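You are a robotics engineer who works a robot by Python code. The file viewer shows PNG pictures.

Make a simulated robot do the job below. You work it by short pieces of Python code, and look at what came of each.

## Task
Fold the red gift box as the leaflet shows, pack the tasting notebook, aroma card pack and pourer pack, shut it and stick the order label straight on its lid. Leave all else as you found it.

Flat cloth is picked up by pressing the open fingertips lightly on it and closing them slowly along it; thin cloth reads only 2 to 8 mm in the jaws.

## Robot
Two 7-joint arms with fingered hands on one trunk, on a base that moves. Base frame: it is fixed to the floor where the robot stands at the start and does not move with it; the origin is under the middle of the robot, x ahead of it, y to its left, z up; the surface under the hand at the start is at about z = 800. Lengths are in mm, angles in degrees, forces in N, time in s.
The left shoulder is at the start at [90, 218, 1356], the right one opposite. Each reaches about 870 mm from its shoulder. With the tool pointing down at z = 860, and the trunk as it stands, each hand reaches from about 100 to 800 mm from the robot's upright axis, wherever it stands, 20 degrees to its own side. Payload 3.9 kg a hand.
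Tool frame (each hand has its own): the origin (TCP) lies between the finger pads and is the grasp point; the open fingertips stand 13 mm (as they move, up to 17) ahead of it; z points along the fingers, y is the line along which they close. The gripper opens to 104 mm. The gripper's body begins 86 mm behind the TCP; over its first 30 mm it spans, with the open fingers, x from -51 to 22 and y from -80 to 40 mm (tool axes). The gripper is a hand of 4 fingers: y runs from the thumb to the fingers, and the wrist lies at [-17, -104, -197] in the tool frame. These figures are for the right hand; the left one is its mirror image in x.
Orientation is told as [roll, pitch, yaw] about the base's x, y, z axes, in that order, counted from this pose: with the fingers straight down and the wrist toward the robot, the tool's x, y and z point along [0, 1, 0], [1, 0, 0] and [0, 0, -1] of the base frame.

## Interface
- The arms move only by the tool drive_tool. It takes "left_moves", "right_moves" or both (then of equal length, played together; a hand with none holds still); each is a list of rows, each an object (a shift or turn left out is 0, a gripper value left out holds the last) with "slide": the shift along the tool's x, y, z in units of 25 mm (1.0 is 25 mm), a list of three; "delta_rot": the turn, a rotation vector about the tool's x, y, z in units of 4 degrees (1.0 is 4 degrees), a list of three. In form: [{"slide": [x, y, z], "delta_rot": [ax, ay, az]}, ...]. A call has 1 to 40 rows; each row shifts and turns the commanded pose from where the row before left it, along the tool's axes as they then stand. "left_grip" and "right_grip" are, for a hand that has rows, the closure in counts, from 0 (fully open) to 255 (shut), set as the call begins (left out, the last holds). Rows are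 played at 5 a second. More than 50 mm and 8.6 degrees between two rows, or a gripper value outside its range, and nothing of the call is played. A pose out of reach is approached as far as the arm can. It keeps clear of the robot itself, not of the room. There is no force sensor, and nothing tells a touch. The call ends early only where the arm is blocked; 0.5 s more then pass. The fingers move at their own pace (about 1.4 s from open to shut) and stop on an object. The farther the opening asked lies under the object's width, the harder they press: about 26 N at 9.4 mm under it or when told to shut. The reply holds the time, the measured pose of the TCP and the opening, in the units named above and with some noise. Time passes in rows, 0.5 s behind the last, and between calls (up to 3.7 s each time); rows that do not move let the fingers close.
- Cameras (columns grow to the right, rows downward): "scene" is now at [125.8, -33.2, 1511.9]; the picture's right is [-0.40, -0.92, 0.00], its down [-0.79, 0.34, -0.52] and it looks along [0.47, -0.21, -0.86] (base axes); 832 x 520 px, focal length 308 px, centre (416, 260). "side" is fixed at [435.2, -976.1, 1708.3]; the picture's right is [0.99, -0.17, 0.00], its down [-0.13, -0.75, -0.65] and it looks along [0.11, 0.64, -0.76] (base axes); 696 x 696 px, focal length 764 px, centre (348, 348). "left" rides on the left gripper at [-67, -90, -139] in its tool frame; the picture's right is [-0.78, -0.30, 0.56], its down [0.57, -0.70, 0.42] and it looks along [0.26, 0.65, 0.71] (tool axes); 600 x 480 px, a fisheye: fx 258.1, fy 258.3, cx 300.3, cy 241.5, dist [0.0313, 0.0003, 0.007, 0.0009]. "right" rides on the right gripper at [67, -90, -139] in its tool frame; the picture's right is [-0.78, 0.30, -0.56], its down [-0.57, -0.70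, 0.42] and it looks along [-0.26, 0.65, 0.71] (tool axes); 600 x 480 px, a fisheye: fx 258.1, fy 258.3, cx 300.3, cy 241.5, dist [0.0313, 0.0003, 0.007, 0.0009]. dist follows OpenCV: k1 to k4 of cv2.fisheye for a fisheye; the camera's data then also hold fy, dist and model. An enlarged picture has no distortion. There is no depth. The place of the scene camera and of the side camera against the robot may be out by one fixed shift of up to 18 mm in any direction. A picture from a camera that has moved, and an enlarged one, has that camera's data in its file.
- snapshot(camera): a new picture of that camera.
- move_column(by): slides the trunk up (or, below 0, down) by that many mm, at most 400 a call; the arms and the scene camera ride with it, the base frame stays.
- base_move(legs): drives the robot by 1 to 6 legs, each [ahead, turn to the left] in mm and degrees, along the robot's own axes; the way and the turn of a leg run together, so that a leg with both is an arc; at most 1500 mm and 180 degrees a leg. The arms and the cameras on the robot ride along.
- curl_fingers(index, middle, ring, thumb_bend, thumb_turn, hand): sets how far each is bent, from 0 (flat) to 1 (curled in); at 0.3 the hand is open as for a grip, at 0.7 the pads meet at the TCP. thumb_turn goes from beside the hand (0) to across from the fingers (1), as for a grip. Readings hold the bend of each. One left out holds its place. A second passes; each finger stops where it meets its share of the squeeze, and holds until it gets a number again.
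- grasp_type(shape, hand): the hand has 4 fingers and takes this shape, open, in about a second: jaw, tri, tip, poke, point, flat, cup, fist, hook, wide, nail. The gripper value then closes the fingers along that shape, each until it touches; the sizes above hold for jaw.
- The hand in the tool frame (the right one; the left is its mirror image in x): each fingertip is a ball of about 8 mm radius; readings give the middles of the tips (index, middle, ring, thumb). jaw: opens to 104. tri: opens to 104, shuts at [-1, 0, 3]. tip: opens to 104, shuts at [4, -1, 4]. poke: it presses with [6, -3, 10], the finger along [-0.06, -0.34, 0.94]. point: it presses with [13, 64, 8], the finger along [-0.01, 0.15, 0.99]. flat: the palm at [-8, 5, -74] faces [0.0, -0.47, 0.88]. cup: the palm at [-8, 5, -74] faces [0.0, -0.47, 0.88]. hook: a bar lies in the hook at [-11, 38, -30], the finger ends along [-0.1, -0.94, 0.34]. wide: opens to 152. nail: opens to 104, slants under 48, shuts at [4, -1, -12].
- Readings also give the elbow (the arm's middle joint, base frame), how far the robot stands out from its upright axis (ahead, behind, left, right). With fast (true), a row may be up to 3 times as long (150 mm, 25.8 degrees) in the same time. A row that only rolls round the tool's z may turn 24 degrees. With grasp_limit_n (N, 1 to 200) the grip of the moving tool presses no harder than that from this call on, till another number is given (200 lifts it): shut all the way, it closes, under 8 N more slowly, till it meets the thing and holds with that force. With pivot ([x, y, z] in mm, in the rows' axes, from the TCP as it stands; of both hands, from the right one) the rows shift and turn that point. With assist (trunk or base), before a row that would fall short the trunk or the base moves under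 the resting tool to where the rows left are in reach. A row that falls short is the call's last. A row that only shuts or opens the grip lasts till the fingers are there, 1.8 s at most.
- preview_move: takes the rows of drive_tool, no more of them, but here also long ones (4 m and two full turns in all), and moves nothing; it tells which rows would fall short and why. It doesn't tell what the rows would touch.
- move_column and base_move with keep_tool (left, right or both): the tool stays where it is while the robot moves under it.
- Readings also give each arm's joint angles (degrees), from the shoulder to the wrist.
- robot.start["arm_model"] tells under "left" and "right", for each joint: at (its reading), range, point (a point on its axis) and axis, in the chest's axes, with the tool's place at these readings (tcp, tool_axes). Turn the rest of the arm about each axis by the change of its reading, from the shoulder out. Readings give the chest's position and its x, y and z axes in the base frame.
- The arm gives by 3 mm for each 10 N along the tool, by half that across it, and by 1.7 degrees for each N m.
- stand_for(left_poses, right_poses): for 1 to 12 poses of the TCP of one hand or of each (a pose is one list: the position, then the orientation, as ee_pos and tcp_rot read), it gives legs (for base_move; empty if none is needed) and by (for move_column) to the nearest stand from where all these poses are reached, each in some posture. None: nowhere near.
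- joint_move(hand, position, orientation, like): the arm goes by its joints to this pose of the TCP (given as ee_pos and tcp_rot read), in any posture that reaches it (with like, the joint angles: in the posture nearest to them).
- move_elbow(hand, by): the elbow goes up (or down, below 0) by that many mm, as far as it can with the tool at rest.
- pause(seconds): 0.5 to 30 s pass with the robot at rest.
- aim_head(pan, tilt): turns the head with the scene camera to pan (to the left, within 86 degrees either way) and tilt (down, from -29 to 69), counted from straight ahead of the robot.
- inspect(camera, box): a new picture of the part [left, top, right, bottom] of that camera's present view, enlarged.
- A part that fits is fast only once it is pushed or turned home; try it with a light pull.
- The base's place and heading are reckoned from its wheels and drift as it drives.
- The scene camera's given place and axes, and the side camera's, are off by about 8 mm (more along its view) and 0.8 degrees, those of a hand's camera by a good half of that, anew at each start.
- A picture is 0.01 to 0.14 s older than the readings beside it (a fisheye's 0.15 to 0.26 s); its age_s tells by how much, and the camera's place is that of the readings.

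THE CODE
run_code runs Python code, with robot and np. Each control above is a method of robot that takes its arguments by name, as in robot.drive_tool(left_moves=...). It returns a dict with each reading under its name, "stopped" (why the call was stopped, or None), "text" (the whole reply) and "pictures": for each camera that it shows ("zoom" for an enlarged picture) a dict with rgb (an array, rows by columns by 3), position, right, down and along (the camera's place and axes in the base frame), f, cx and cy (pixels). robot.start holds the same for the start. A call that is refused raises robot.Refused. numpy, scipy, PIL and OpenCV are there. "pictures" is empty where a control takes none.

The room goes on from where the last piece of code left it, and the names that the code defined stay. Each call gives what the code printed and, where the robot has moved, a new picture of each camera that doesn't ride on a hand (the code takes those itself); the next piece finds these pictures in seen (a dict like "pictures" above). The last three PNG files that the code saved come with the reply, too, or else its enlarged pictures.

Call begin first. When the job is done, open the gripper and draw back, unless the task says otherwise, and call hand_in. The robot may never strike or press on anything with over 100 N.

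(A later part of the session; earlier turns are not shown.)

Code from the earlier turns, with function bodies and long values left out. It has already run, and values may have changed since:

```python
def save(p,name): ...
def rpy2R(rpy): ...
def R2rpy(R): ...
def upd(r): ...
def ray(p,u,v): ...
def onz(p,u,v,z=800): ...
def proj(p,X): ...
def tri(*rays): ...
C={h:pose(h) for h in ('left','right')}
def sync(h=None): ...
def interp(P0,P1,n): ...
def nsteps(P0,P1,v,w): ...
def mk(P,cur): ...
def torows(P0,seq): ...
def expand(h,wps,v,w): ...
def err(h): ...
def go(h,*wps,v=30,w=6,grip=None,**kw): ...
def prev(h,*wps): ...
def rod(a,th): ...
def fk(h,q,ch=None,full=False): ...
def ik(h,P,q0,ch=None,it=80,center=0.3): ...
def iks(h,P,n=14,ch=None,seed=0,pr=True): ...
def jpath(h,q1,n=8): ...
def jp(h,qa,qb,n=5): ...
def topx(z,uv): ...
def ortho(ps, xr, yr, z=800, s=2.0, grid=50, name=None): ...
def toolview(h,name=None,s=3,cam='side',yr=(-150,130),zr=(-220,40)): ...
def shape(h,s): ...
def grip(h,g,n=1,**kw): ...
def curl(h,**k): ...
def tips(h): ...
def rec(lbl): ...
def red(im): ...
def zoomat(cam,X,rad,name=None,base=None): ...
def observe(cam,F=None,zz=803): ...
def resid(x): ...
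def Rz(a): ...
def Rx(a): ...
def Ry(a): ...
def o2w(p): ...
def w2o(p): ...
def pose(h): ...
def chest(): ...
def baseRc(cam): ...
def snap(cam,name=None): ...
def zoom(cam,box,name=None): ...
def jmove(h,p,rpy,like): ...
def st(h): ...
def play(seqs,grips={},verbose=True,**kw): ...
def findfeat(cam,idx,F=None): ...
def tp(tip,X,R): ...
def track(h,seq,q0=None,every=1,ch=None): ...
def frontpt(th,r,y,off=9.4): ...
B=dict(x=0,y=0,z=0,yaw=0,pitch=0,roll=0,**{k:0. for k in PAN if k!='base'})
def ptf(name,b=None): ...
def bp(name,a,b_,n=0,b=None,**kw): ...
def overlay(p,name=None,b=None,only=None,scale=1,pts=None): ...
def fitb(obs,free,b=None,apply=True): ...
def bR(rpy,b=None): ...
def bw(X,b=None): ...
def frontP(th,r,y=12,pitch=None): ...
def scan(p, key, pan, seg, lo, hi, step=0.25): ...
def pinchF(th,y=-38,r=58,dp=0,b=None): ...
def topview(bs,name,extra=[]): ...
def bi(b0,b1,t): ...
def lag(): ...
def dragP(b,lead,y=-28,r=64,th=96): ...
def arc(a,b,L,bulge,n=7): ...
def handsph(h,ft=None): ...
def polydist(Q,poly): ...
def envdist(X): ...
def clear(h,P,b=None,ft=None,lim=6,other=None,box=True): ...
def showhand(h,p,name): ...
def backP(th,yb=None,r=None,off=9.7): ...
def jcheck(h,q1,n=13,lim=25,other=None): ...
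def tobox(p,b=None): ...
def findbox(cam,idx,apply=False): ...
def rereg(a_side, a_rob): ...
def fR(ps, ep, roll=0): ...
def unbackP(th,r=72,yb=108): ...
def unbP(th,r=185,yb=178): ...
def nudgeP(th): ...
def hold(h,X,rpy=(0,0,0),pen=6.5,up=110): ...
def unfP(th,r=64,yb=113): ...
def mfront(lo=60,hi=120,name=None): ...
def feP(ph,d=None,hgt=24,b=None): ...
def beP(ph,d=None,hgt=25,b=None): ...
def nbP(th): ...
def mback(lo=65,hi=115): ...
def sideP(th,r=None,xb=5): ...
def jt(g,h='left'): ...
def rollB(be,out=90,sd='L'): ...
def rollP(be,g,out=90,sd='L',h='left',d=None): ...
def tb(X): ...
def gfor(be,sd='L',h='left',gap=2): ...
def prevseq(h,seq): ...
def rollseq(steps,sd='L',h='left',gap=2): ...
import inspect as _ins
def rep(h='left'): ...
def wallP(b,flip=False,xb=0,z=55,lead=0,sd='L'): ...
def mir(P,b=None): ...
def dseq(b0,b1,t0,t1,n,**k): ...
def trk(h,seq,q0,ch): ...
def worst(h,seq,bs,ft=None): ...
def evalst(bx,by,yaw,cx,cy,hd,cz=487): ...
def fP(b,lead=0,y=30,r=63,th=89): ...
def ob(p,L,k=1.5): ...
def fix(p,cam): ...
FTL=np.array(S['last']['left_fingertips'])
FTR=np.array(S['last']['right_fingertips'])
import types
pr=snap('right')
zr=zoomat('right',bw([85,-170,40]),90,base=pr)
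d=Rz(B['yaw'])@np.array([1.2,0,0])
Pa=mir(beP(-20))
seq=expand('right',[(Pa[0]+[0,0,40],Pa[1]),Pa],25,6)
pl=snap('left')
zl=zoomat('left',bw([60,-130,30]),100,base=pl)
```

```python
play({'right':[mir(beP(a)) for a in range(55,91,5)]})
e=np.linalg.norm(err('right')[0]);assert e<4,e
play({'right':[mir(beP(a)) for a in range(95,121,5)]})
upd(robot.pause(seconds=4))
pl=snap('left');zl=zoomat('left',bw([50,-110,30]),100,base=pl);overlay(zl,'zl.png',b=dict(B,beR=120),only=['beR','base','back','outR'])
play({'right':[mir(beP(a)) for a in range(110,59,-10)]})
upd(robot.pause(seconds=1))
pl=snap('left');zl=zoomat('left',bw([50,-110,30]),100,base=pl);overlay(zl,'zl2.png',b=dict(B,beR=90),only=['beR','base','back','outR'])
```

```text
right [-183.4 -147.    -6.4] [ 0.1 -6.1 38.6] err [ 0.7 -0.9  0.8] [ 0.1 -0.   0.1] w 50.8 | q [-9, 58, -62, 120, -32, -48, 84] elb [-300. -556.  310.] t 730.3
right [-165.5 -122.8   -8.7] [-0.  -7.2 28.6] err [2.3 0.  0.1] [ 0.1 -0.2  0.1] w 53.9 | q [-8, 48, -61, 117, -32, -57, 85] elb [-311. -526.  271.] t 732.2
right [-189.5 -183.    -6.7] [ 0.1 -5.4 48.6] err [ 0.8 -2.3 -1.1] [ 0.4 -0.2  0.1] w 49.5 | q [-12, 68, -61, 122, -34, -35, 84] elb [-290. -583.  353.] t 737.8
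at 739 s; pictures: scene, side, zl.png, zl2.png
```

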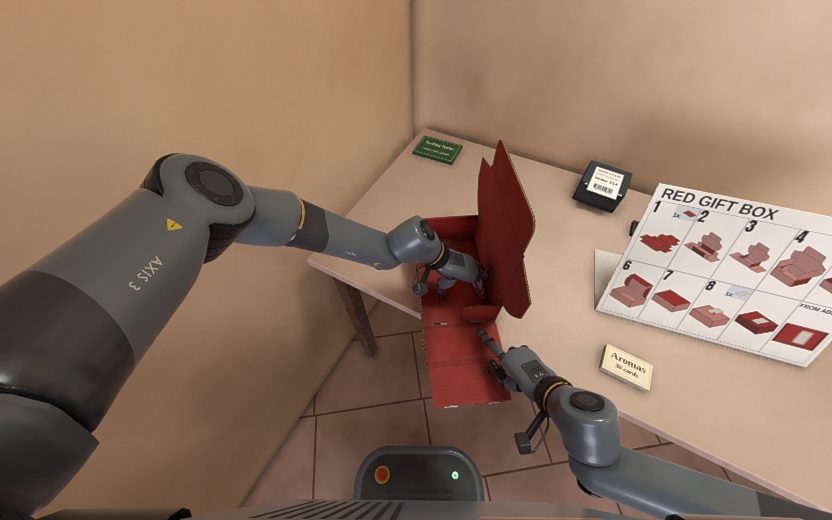

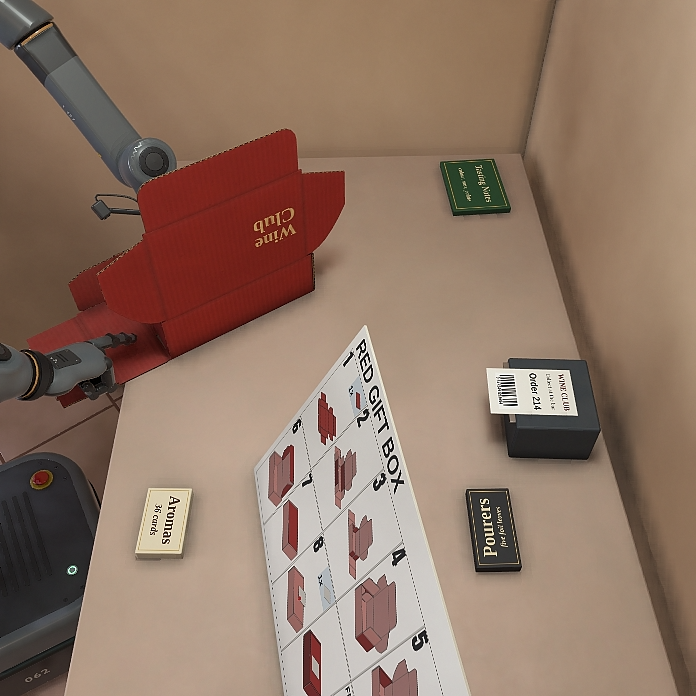

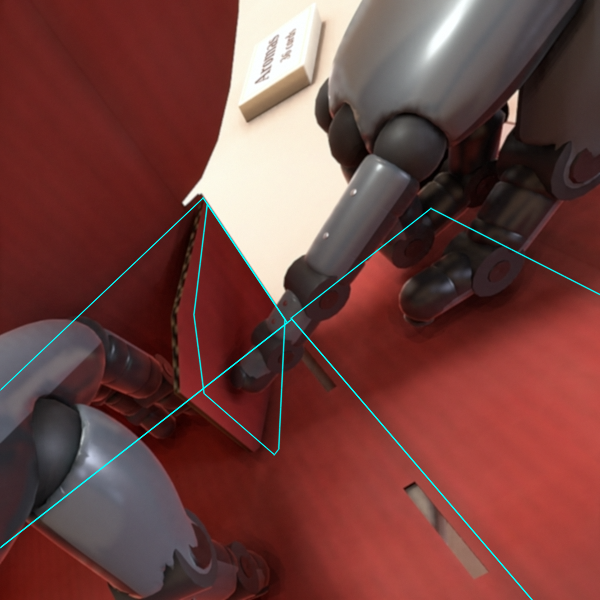

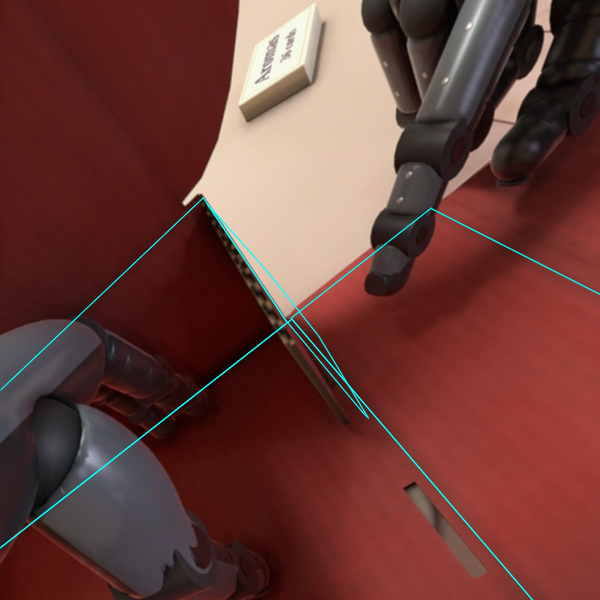

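```python
B['beR']=96
Rh=bR([0,0,0])
for x in (-28,-30,-33,-36): print(x,{k:v for k,v in clear('left',(bw([x,-62,14]),Rh),ft=FTL,lim=6).items() if 'base' not in k and 'table' not in k})
Hp=(bw([-31,-62,14]),Rh)
Pa=mir(feP(-20));Pc=C['right']
Pm=mir(feP(60))
W=[(Pc[0]+Rz(B['yaw'])@[0,-25,25],Pc[1]),(Pa[0]+Rz(B['yaw'])@[0,-50,15],Pa[1]),Pa]
seq=expand('right',W,25,6)
print([clear('right',s,ft=FTR,lim=10,other=('left',Hp,FTL)) for s in seq])
track('right',seq+[mir(feP(a)) for a in range(-15,121,10)],every=4)
for a in range(-20,121,20): print(a,clear('right',mir(feP(a)),b=dict(B,feR=max(a,0)),ft=FTR,other=('left',Hp,FTL),lim=8))
```

```text
-28 {'th/front': 0}
-30 {'th/front': -2}
-33 {'th/front': -5}
-36 {'th/front': -8, 'thtip/front': 4}
[{}, {}, {}, {}, {}, {}, {}, {}, {'idx/feR': 9, 'idxtip/feR': 7}, {'idx/feR': 9, 'idxtip/feR': 6}, {}, {}, {}, {}, {}]
0 [-14.  70. -60. 125. -35. -37.  84.] e0 mg19 el [-294. -588.  365.] wr [-268. -289.  194.]
4 [-17.  52. -66. 129. -36. -61.  80.] e0 mg15 el [-348. -556.  295.] wr [-344. -221.  214.]
8 [-24.  22. -69. 118. -47. -81.  82.] e0 mg26 el [-454. -460.  228.] wr [-420. -118.  225.]
12 [-27.   1. -70. 102. -54. -90.  89.] e0 mg24 el [-507. -370.  221.] wr [-454.  -30.  227.]
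16 [-23.   1. -66. 102. -50. -89.  88.] e0 mg24 el [-489. -366.  214.] wr [-422.  -29.  217.]
20 [-24.  13. -63. 112. -46. -82.  81.] e0 mg32 el [-470. -421.  218.] wr [-390.  -86.  214.]
24 [-21.  15. -59. 110. -46. -78.  81.] e0 mg34 el [-449. -428.  215.] wr [-361.  -95.  200.]
28 [-16.  13. -58. 104. -48. -75.  83.] e0 mg36 el [-429. -407.  206.] wr [-343.  -75.  181.]
-20 {}
0 {'idx/feR': 1, 'idxtip/feR': 1}
20 {'idx/feR': 2, 'idxtip/feR': 1}
40 {'idx/feR': 3, 'idxtip/feR': 1}
60 {'idx/feR': 5, 'idxtip/feR': 1}
80 {'idx/feR': 5, 'idxtip/feR': 1}
100 {'idx/feR': 5, 'idxtip/feR': 0}
120 {'idx/feR': 4, 'idxtip/feR': 0}
at 739 s; pictures: none, as the robot has not moved
```

```python
go('left',(bw([7,-56,24]),Rh),v=6,verbose=False);go('left',(bw([-24,-60,24]),Rh),v=12,verbose=False);go('left',(bw([-29,-60,19]),Rh),v=3,verbose=False);go('left',(bw([-29,-60,8]),Rh),v=5)
play({'right':seq})
pl=snap('left');zl=zoomat('left',bw([-60,-140,30]),100,base=pl);overlay(zl,'zl.png',only=['beR','base','front','feR','outR'])
ps=snap('scene');za=zoomat('scene',bw([-30,-160,30]),130,base=ps);overlay(za,'za.png',only=['beR','base','front','feR','outR','inR'])
```

```text
left [-86.3  13.   14. ] [  0.1   0.  -56.2] err [ 1.4 -0.9  6. ] [ 0.1 -0.1  0.3] w 79.5 | q [78, 28, -122, 75, -8, 15, 86] elb [-357.  237.  439.] t 743.0
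right [-340.8    1.2   11.1] [-0.1  5.9 -1.6] err [ 1.4 -1.5  0.8] [-0.1 -0.1 -0.1] w 49.5 | q [-15, 2, -70, 100, -43, -94, 93] elb [-450. -353.  202.] t 746.6
at 747 s; pictures: scene, side, zl.png, za.png
```

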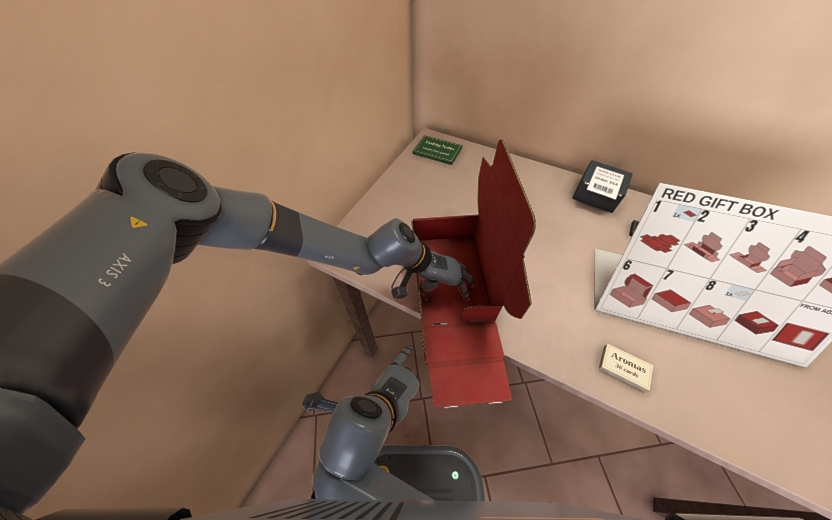

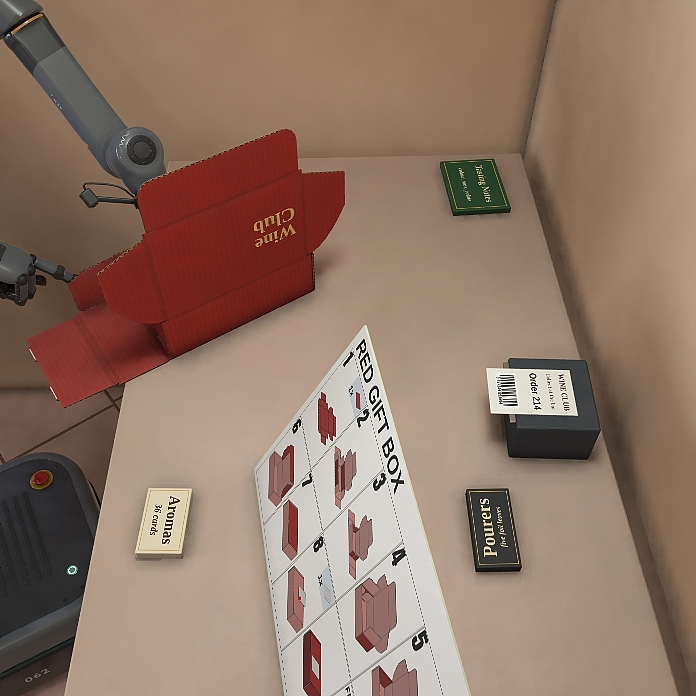

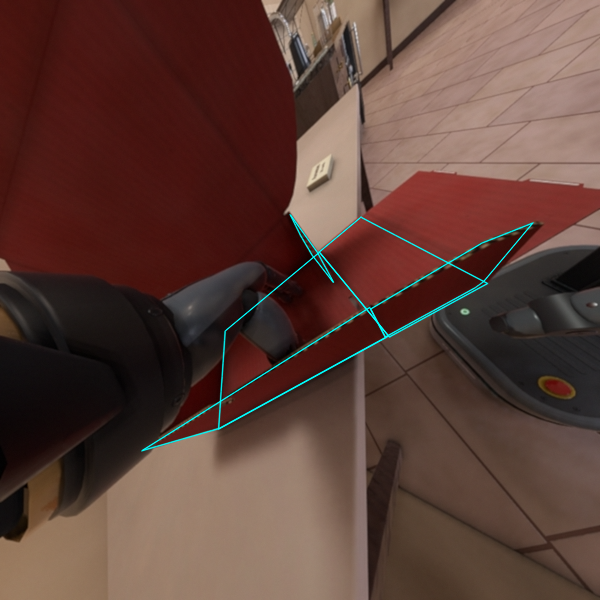

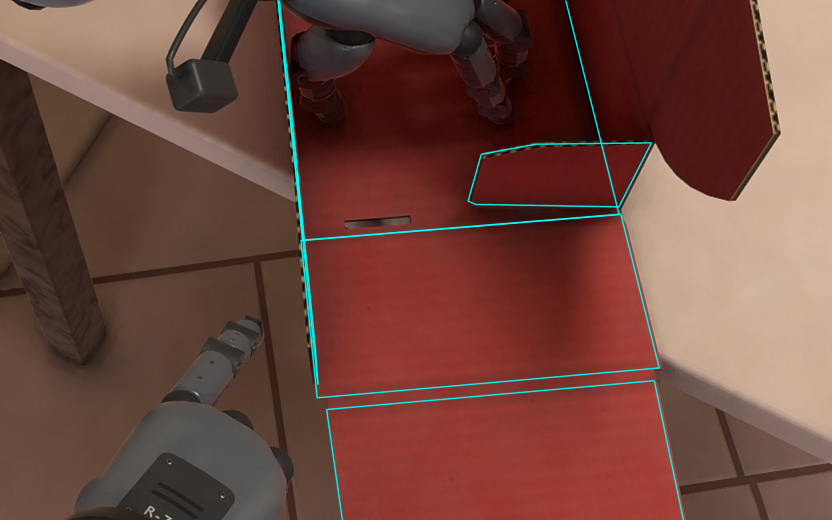

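```python
play({'right':[mir(feP(a)) for a in range(-15,46,5)]})
e=np.linalg.norm(err('right')[0]);assert e<4,e
play({'right':[mir(feP(a)) for a in range(50,86,5)]})
e=np.linalg.norm(err('right')[0]);assert e<4,e
ps=snap('scene');za=zoomat('scene',bw([-30,-160,30]),130,base=ps);overlay(za,'za.png',b=dict(B,feR=85),only=['beR','base','front','feR','outR','inR'])
```

```text
right [-290.3  -65.3    7.8] [-0.1  3.5  7.2] err [ 1.6  0.1 -1.3] [-0.1  0.1 -0. ] w 53.5 | q [-16, 20, -67, 114, -40, -86, 86] elb [-416. -434.  212.] t 749.6
right [-246.7  -61.6    3.3] [ 0.4 -1.7  7.5] err [1.6 0.1 1.6] [ 0.4 -0.   0.1] w 46.4 | q [-12, 21, -64, 111, -40, -83, 88] elb [-396. -435.  209.] t 752.1
at 753 s; pictures: scene, side, za.png
```

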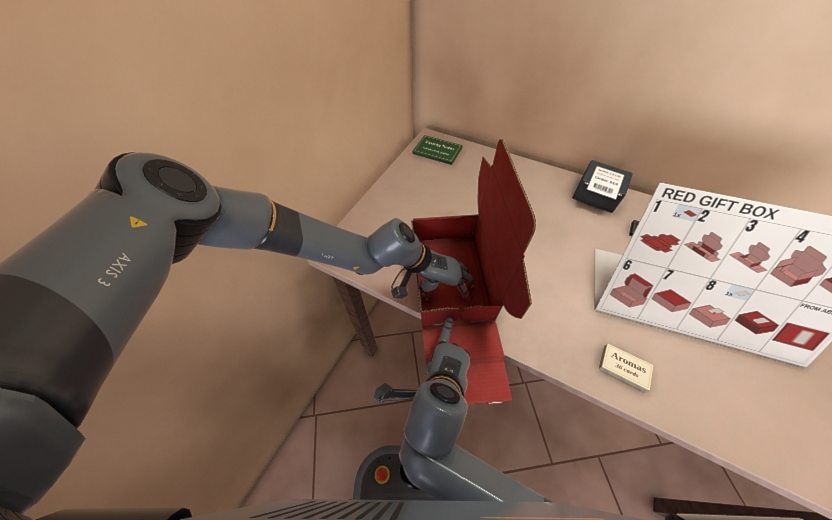

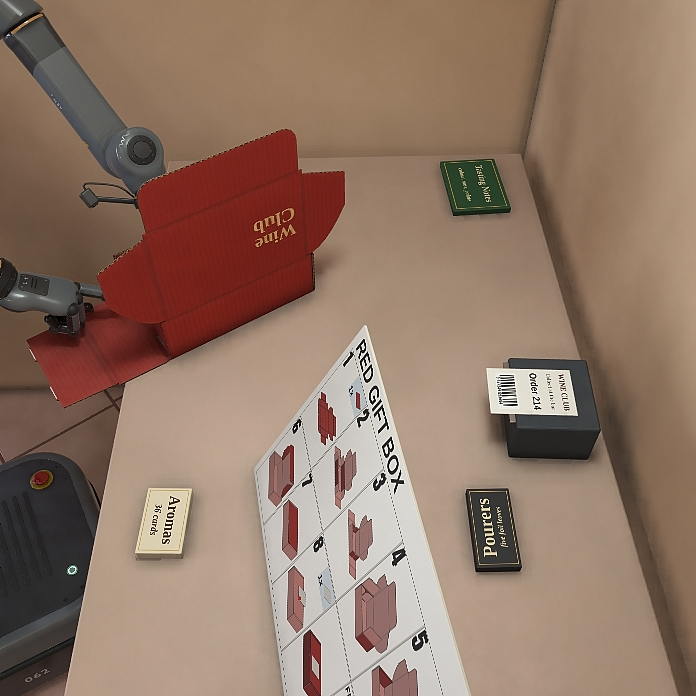

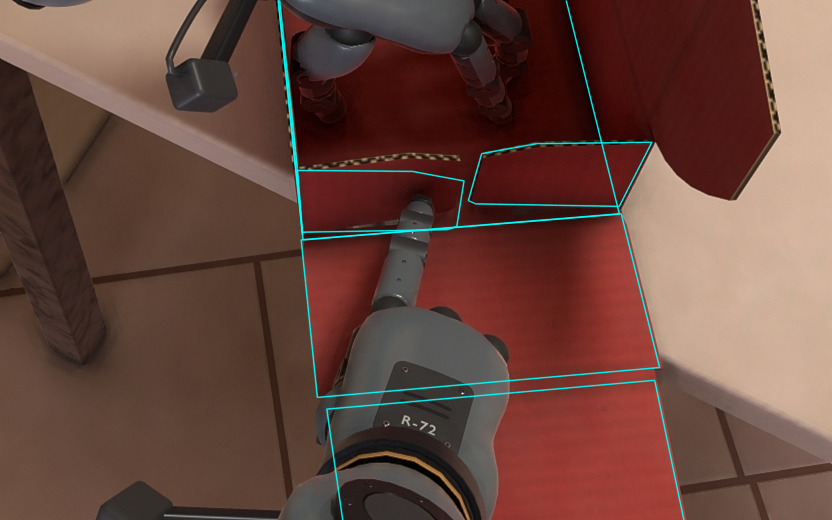

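```python
play({'right':[mir(feP(a)) for a in (90,95,100,105,110,114)]})
upd(robot.pause(seconds=4))
play({'right':[mir(feP(a)) for a in range(105,54,-10)]})
upd(robot.pause(seconds=1))
ps=snap('scene');za=zoomat('scene',bw([-30,-140,30]),110,base=ps);overlay(za,'za.png',b=dict(B,feR=90),only=['beR','base','front','feR','outR','inR'],scale=1.5)
pr=snap('right');zr=zoomat('right',bw([-10,-130,40]),110,base=pr);overlay(zr,'zr.png',b=dict(B,feR=90),only=['beR','base','front','feR','outR','back'],scale=1.5)
```

```text
right [-221.7  -44.3   -4.1] [-0.1 -5.5  7.3] err [ 2.4 -0.9  0.3] [-0.1 -0.3 -0.2] w 55.3 | q [-9, 19, -63, 105, -42, -81, 89] elb [-382. -418.  207.] t 754.5
right [-279.4  -67.7    8.2] [0.2 2.1 7.2] err [ 1.3 -0.5  0.8] [ 0.2  0.  -0.1] w 49.2 | q [-15, 21, -66, 114, -40, -85, 86] elb [-412. -442.  213.] t 760.3
at 761 s; pictures: scene, side, za.png, zr.png
```

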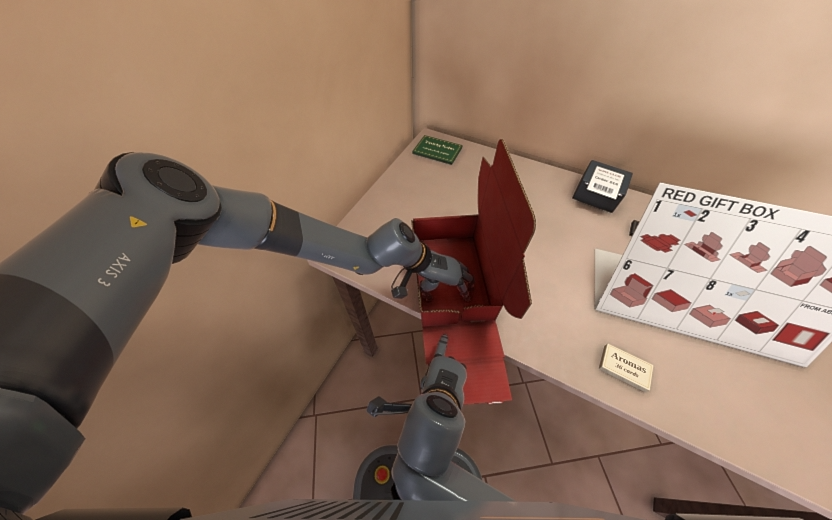

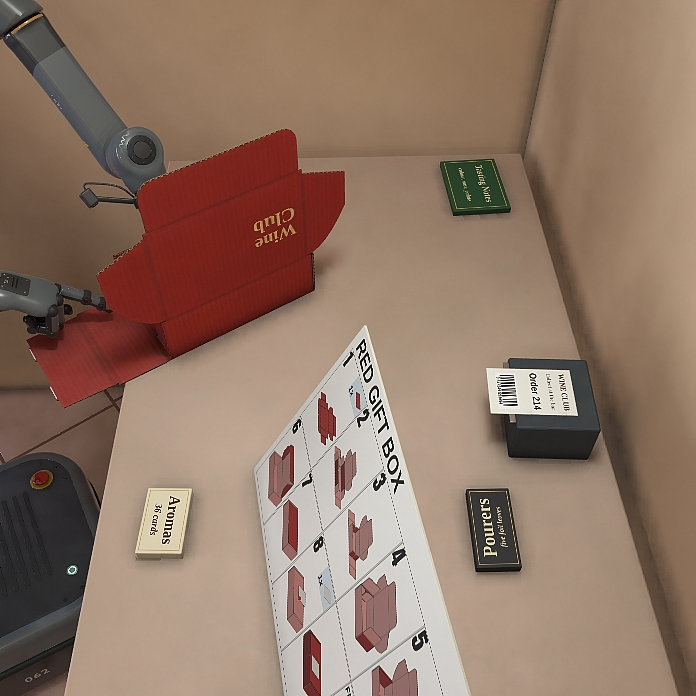

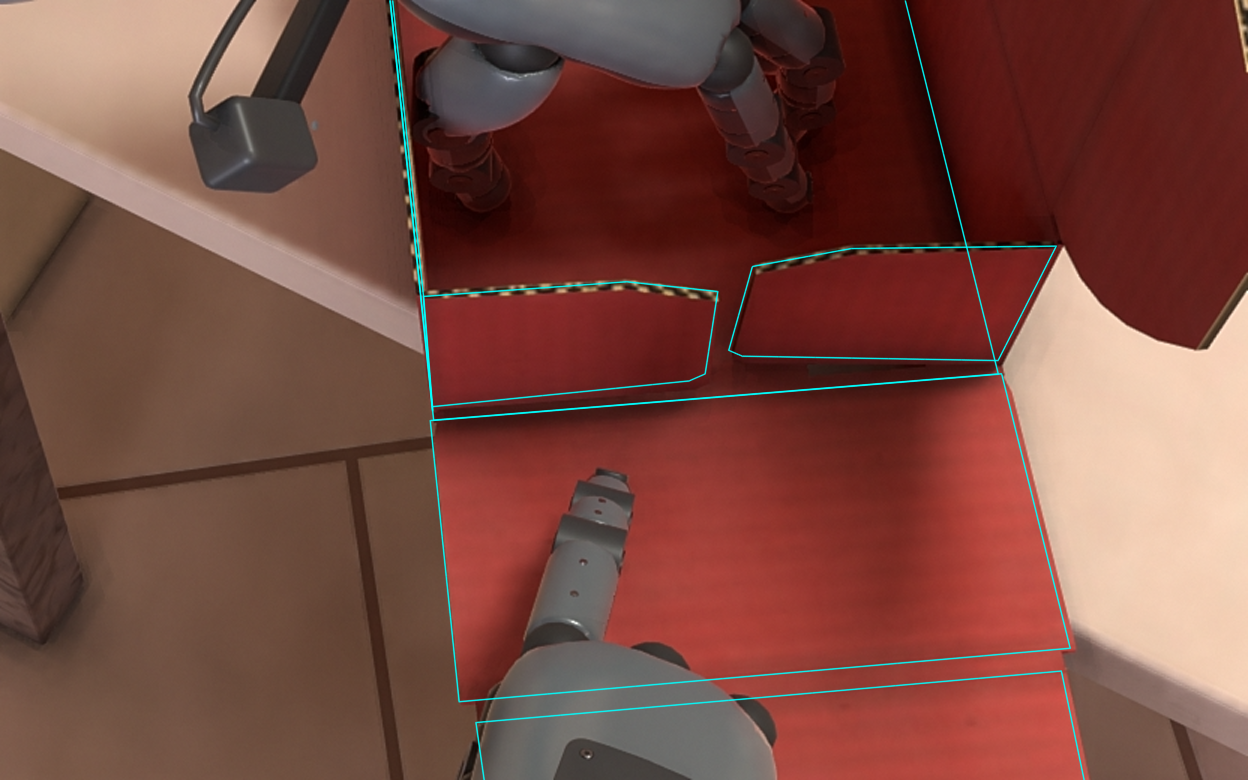

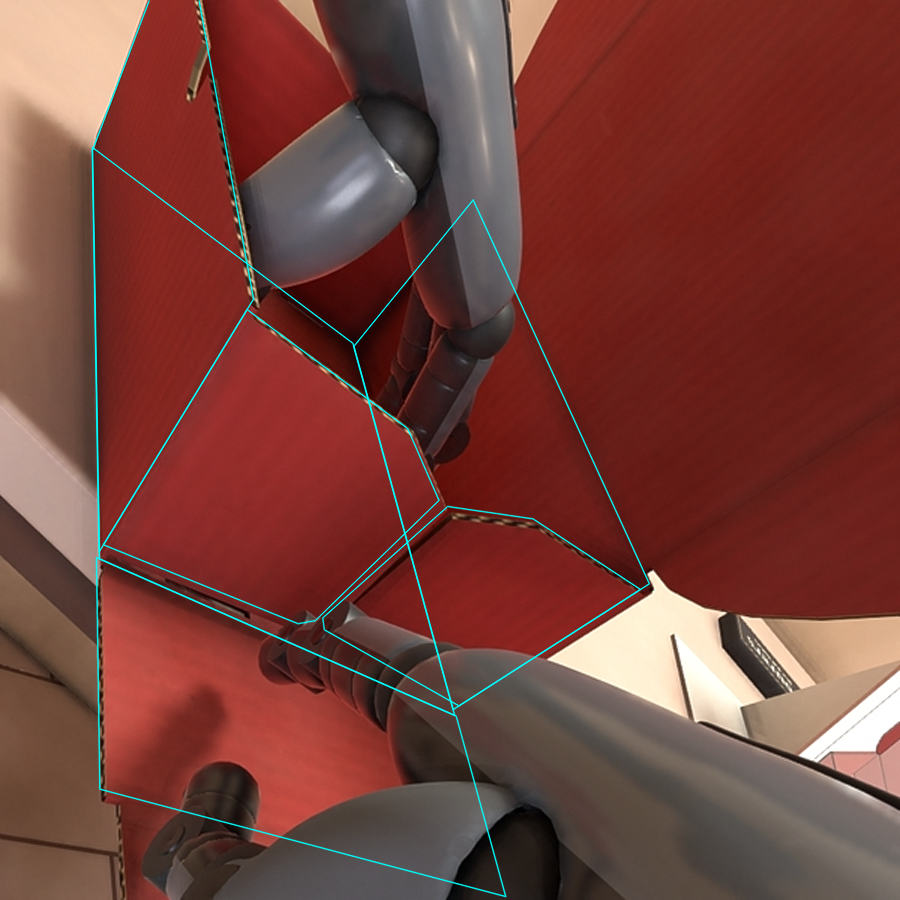

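```python
B.update(feR=90,beR=95)
Hp=pose('left')
for a in (60,90,100): print(a,{k:v for k,v in clear('left',Hp,b=dict(B,outR=a),ft=FTL,lim=25).items() if 'R' in k.split('/')[1]})
Pc=C['right'];Rb=Rz(B['yaw'])
Ps=mir(sideP(-12))
print(tb(Pc[0]),tb(Ps[0]),R2rpy(Ps[1]))
P1=(Pc[0]+Rb@[0,-130,30],Pc[1])
for W in ([P1,(Ps[0]+Rb@[0,-130,30],Ps[1]),(Ps[0]+Rb@[0,-125,-10],Ps[1]),Ps],):
    seq=expand('right',W,25,6)
    print([clear('right',s,ft=FTR,lim=10) for s in seq])
    track('right',seq+[mir(sideP(a)) for a in range(-10,91,10)],every=3)
```

```text
60 {}
90 {'cam/inR': 14}
100 {'cam/inR': 7, 'palm/inR': 22}
[ -67.9 -265.7    7.4] [  27.1 -222.7 -116. ] [ -0.  -58.   43.5]
[{}, {}, {}, {}, {}, {}, {}, {}, {}, {}, {}, {}, {}, {}, {}, {}, {}, {}, {}, {}, {}, {}, {}, {}, {}, {}]
0 [-20.  21. -67. 115. -44. -84.  86.] e0 mg29 el [-436. -449.  220.] wr [-393. -108.  213.]
3 [-31.  25. -70. 120. -54. -82.  88.] e0 mg24 el [-482. -485.  249.] wr [-447. -144.  228.]
6 [-35.  33. -74. 120. -64. -78.  97.] e0 mg24 el [-482. -523.  275.] wr [-490. -185.  218.]
9 [-29.  41. -75. 110. -79. -70. 115.] e0 mg34 el [-433. -545.  282.] wr [-501. -237.  150.]
12 [-21.  44. -78.  95. -94. -72. 134.] e0 mg38 el [-390. -541.  274.] wr [-496. -287.   71.]
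15 [ -12.   41.  -83.   75. -107.  -81.  149.] e0 mg23 el [-359. -514.  254.] wr [-475. -333.  -13.]
18 [  -6.   31.  -87.   49. -112.  -92.  162.] e0 mg10 el [-356. -461.  223.] wr [-448. -358.  -90.]
21 [  -1.   27.  -87.   42. -109.  -90.  165.] e0 mg7 el [-343. -433.  214.] wr [-411. -334. -107.]
24 [   4.   27.  -86.   44. -106.  -85.  165.] e0 mg7 el [-316. -420.  215.] wr [-359. -299. -102.]
27 [   6.   30.  -86.   50. -105.  -82.  163.] e0 mg9 el [-301. -430.  223.] wr [-345. -290.  -87.]
30 [   4.   45.  -84.   77. -100.  -70.  150.] e0 mg22 el [-281. -491.  261.] wr [-346. -292.  -11.]
33 [  1.  54. -79.  94. -91. -58. 139.] e0 mg33 el [-275. -526.  292.] wr [-330. -282.   58.]
36 [ -3.  57. -70. 105. -78. -46. 125.] e0 mg39 el [-282. -543.  307.] wr [-301. -262.  111.]
at 761 s; pictures: none, as the robot has not moved
```

```python
prevseq('right',seq+[mir(sideP(a)) for a in range(-6,91,6)][:14])
play({'right':seq})
pr=snap('right');overlay(pr,'r.png',only=['outR','inR','base'])
```

```text
['every row is in reach', 'right fingertips at the last pose, as now bent (base frame): [[229.0, -132.0, 859.0], [162.0, -213.0, 825.0], [168.0, -232.0, 827.0], [184.0, -160.0, 823.0]]']
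right [-190.6 -122.6 -114.7] [  0.  -58.3  43.3] err [1.9 0.  1.3] [ 0.2 -0.2 -0.2] w 49.2 | q [5, 27, -82, 44, -109, -82, 166] elb [-311. -418.  216.] t 767.0
at 767 s; pictures: scene, side, r.png
```

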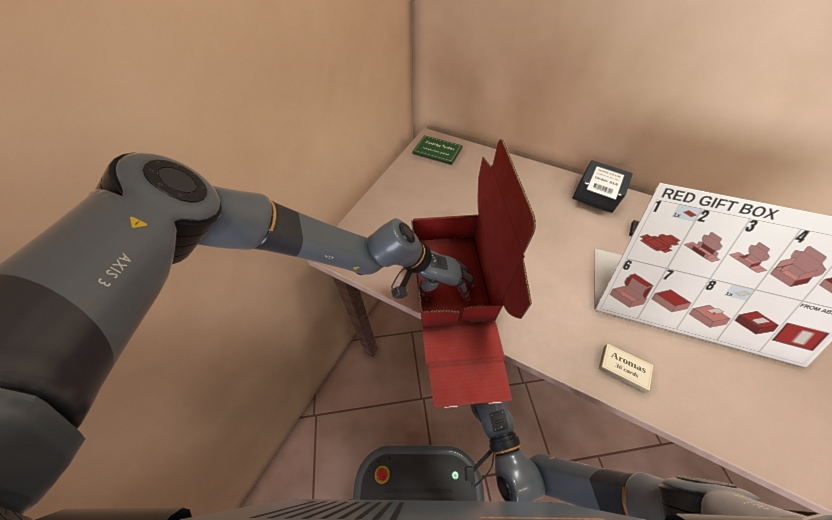

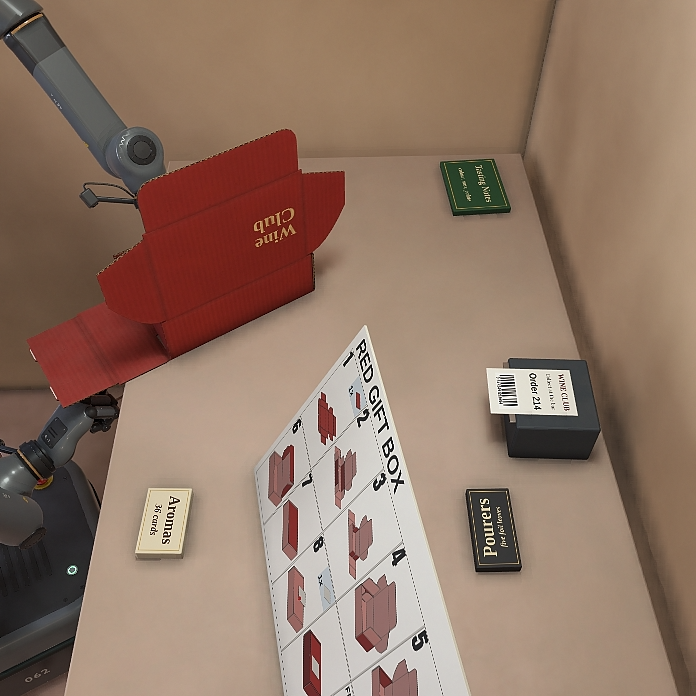

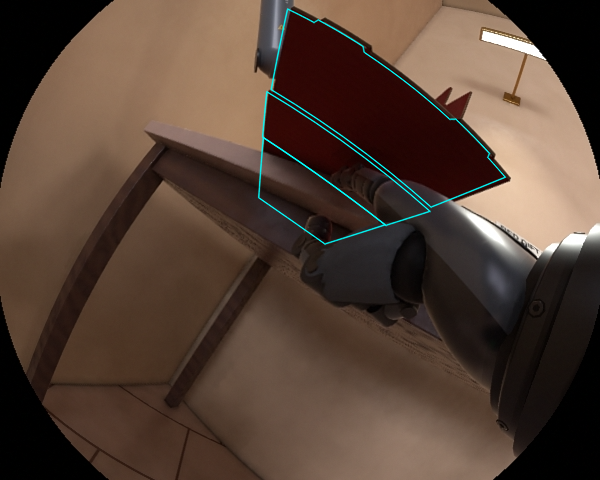

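```python
print(worst('right',[mir(sideP(a)) for a in range(-10,91,5)],[B]*21,FTR))
play({'right':[mir(sideP(a)) for a in range(-8,41,4)]})
e=np.linalg.norm(err('right')[0]);assert e<5,e
play({'right':[mir(sideP(a)) for a in range(44,77,4)]});st('left')
pl=snap('left');overlay(pl,'l.png',b=dict(B,outR=76),only=['outR','inR','front'])
z2=zoomat('side',bw([0,-140,80]),150);overlay(z2,'z2o.png',b=dict(B,outR=76),only=['outR','inR','back'])
```

```text
{}
right [-198.2 -131.6  -50.3] [ -0.4 -45.5  43.6] err [ 1.  -0.5 -0.7] [-0.2 -0.2 -0.2] w 53.5 | q [2, 48, -81, 83, -98, -66, 146] elb [-281. -507.  272.] t 770.0
right [-184.7 -124.4  -14.9] [ -0.2 -34.7  43.5] err [-0.4  0.1  0.2] [ 0.1 -0.4 -0.1] w 51.8 | q [1, 57, -78, 100, -84, -54, 132] elb [-267. -536.  306.] t 772.4
left [-86.   10.9  14.2] [  0.2  -0.5 -56.5] err [ 1.7 -3.   6.2] [-0.3 -0.4 -0. ] w 77.8 | q [77, 29, -121, 75, -8, 14, 85] elb [-360.  238.  434.] t 772.4
at 772 s; pictures: scene, side, l.png, z2o.png
```

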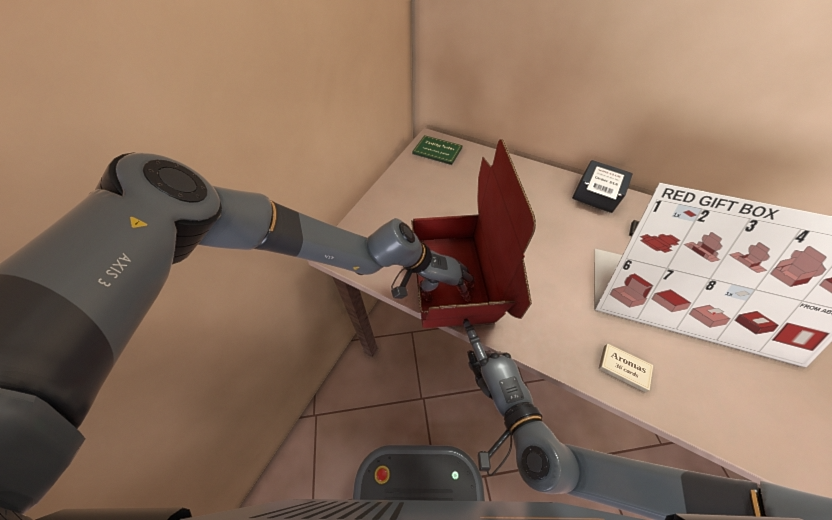

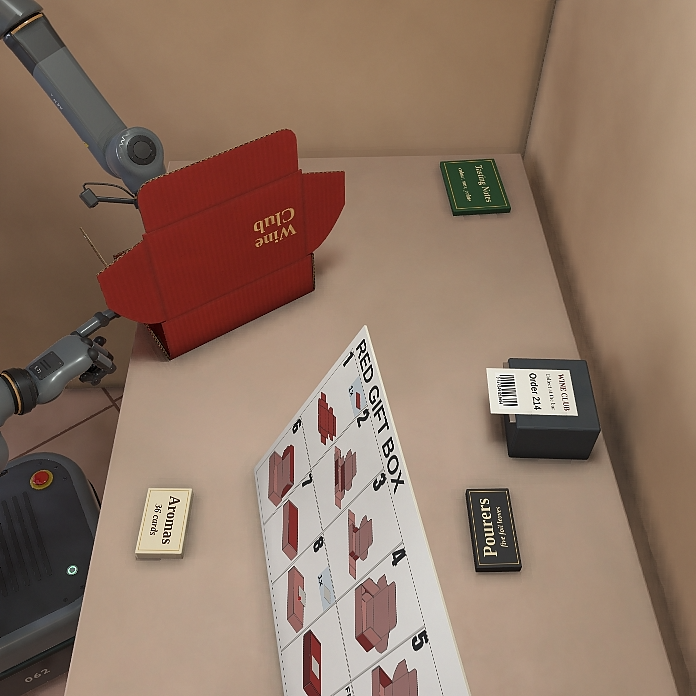

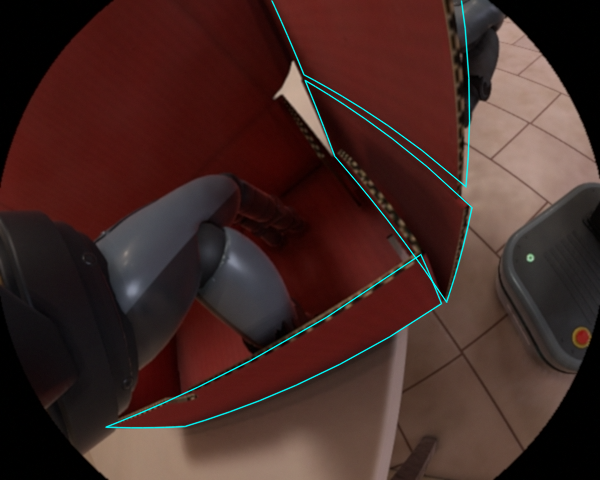

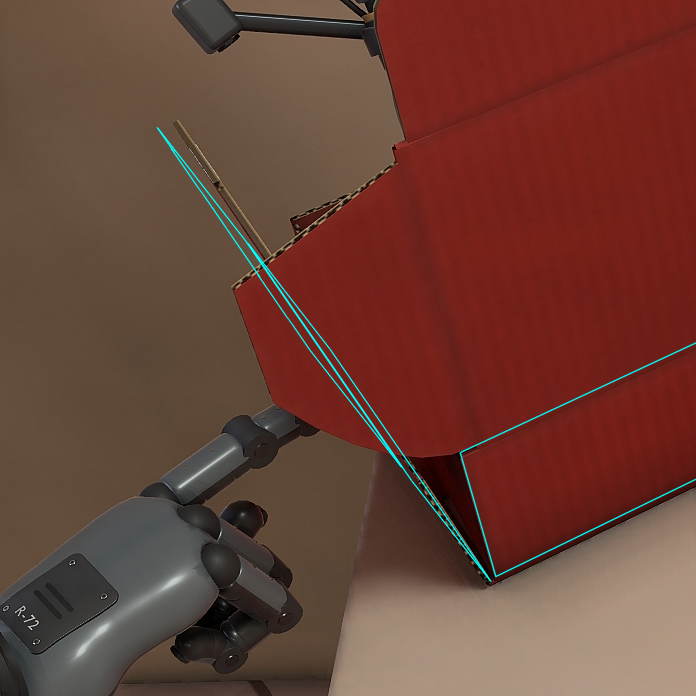

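```python
play({'right':[mir(sideP(a)) for a in (79,82,85,87)]});st('left')
upd(robot.pause(seconds=8))
pl=snap('left');overlay(pl,'l.png',b=dict(B,outR=90),only=['outR','inR','front'])
z2=zoomat('side',bw([0,-140,80]),150);overlay(z2,'z2o.png',b=dict(B,outR=90),only=['outR','inR','back'])
for be in range(0,176,15):
    g=gfor(be,'R','right');P=rollP(be,g,sd='R',h='right')
    print(be,g,tb(P[0]),clear('right',P,b=rollB(be,90,'R'),ft=jt(g,'right'),other=('left',(bw([-10,25,13]),Rh),FTL),lim=4))
```

```text
right [-177.7 -122.3   -7. ] [ -0.2 -31.3  43.9] err [ 0.2 -1.1  1.5] [ 0.1 -0.4  0.3] w 54.4 | q [2, 59, -76, 104, -78, -50, 128] elb [-261. -537.  312.] t 773.8
left [-86.   10.9  14.2] [  0.2  -0.5 -56.5] err [ 1.7 -3.   6.2] [-0.3 -0.4 -0. ] w 77.8 | q [77, 29, -121, 75, -8, 14, 85] elb [-360.  238.  434.] t 773.8
0 240 [ -10.9 -150.8  149.1] {'idxtip/inR': -2, 'mid/inR': -2, 'midtip/inR': 0, 'ring/inR': -2, 'ringtip/inR': 2}
15 234 [ -10.9 -134.8  148.6] {'idxtip/inR': -1, 'mid/inR': 2, 'midtip/inR': 0, 'ring/inR': 2, 'ringtip/inR': 3}
30 186 [ -11.  -126.   138.3] {'idxtip/inR': -1, 'midtip/inR': 0, 'ringtip/inR': 3}
45 146 [ -11.  -118.7  126.2] {'idxtip/inR': 0, 'midtip/inR': 0, 'ringtip/inR': 4}
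60 114 [ -11.2 -113.   111.9] {'thtip/outR': 4, 'thtip/spR': 4, 'idxtip/inR': 0, 'midtip/inR': 0}
75 100 [ -11.2 -108.6   98.9] {'thtip/outR': 2, 'thtip/spR': 3, 'idxtip/inR': -1, 'midtip/inR': 0}
90 96 [ -11.2 -106.    86.1] {'thtip/outR': 2, 'idxtip/inR': -1, 'midtip/inR': 0}
105 102 [ -11.2 -106.    74.4] {'thtip/outR': 2, 'idxtip/inR': -1, 'midtip/inR': 0, 'ringtip/inR': 4}
120 116 [ -11.1 -107.6   64.1] {'thtip/outR': 2, 'idxtip/inR': 0, 'midtip/inR': 0, 'ringtip/inR': 3}
135 138 [ -11.1 -110.6   54.5] {'thtip/outR': 2, 'idxtip/inR': 0, 'midtip/inR': 0, 'ringtip/inR': 3}
150 166 [ -11.  -115.5   46.5] {'thtip/outR': 3, 'idxtip/inR': -1, 'midtip/inR': 0, 'ringtip/inR': 2}
165 194 [ -11.  -121.8   39. ] {'thtip/outR': 2, 'idxtip/inR': 0, 'midtip/inR': 0, 'ringtip/inR': 2}
at 782 s; pictures: scene, side, l.png, z2o.png
```

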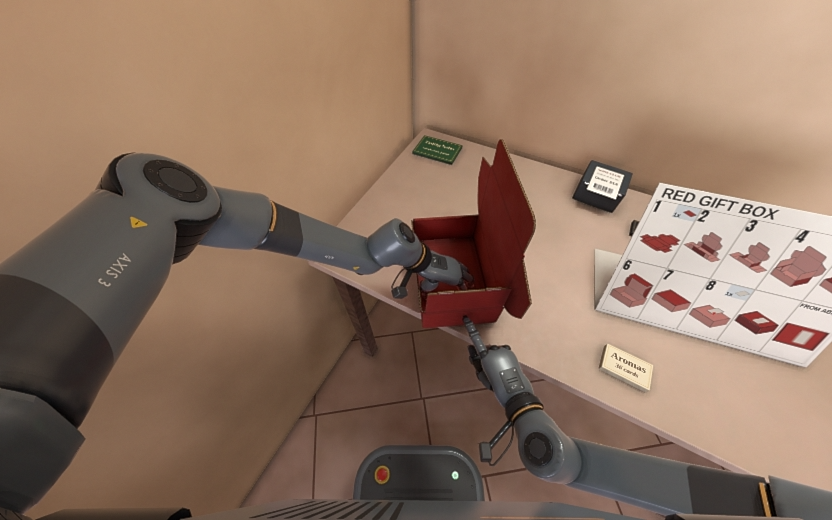

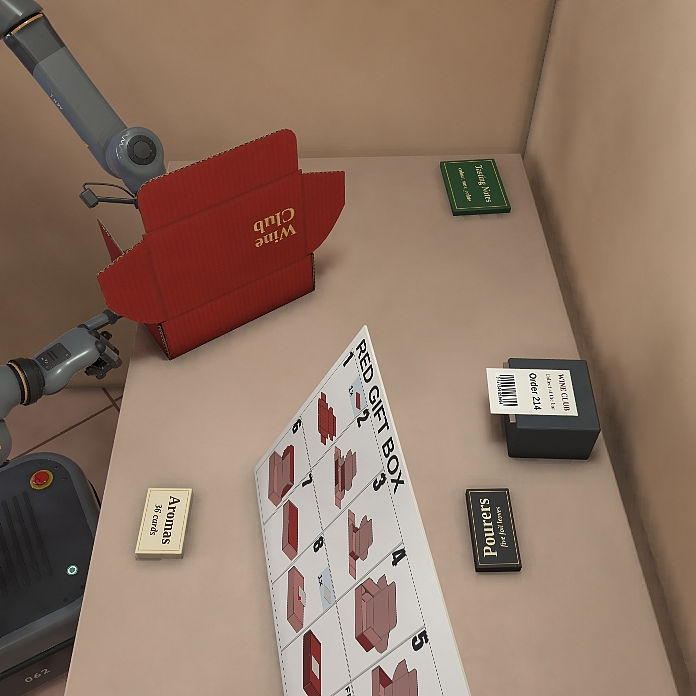

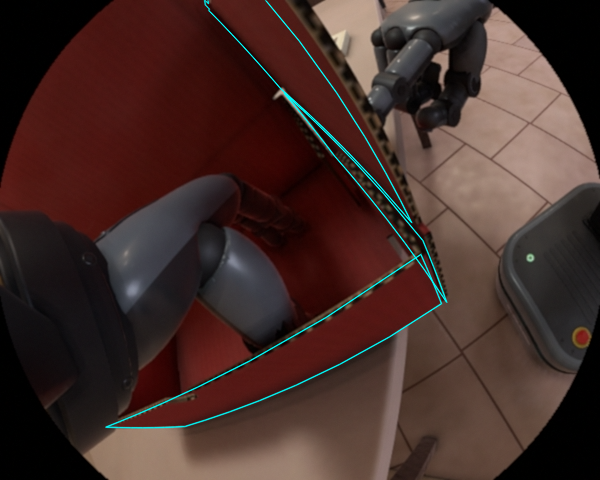

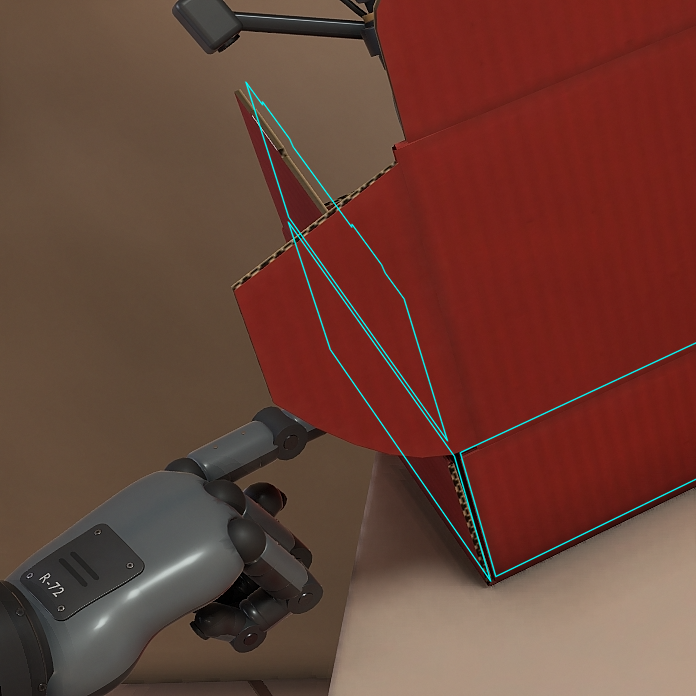

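```python
P=C['right'];Rb=Rz(B['yaw'])
go('right',(P[0]+Rb@[0,-40,0],P[1]),v=10,verbose=False);go('right',(P[0]+Rb@[-20,-110,30],P[1]),v=25)
go('left',(bw([-27,-60,26]),Rh),v=6,verbose=False);go('left',(bw([-10,25,26]),Rh),v=18,verbose=False);go('left',(bw([-10,25,7.5]),Rh),v=5)
shape('right','jaw');grip('right',240)
z2=zoomat('side',bw([0,-140,80]),150);overlay(z2,'z2o.png',b=dict(B,outR=65),only=['outR','inR','back','duR'])
ps=snap('scene');za=zoomat('scene',bw([0,-100,60]),200,base=ps);overlay(za,'za.png',b=dict(B,outR=65),scale=1.5)
```

```text
right [-280.8 -167.3   20.9] [ -0.1 -31.2  43.8] err [-0.2 -2.  -0.6] [ 0.1 -0.3  0.2] w 50.2 | q [-9, 63, -82, 114, -87, -61, 125] elb [-297. -570.  329.] t 784.4
left [-7.4 44.8 14.2] [  0.3  -0.8 -56.3] err [-1.1 -0.2  6.7] [-0.5 -0.7  0.2] w 77.9 | q [75, 16, -123, 45, -1, 32, 83] elb [-335.  189.  401.] t 788.1
at 792 s; pictures: scene, side, z2o.png, za.png
```

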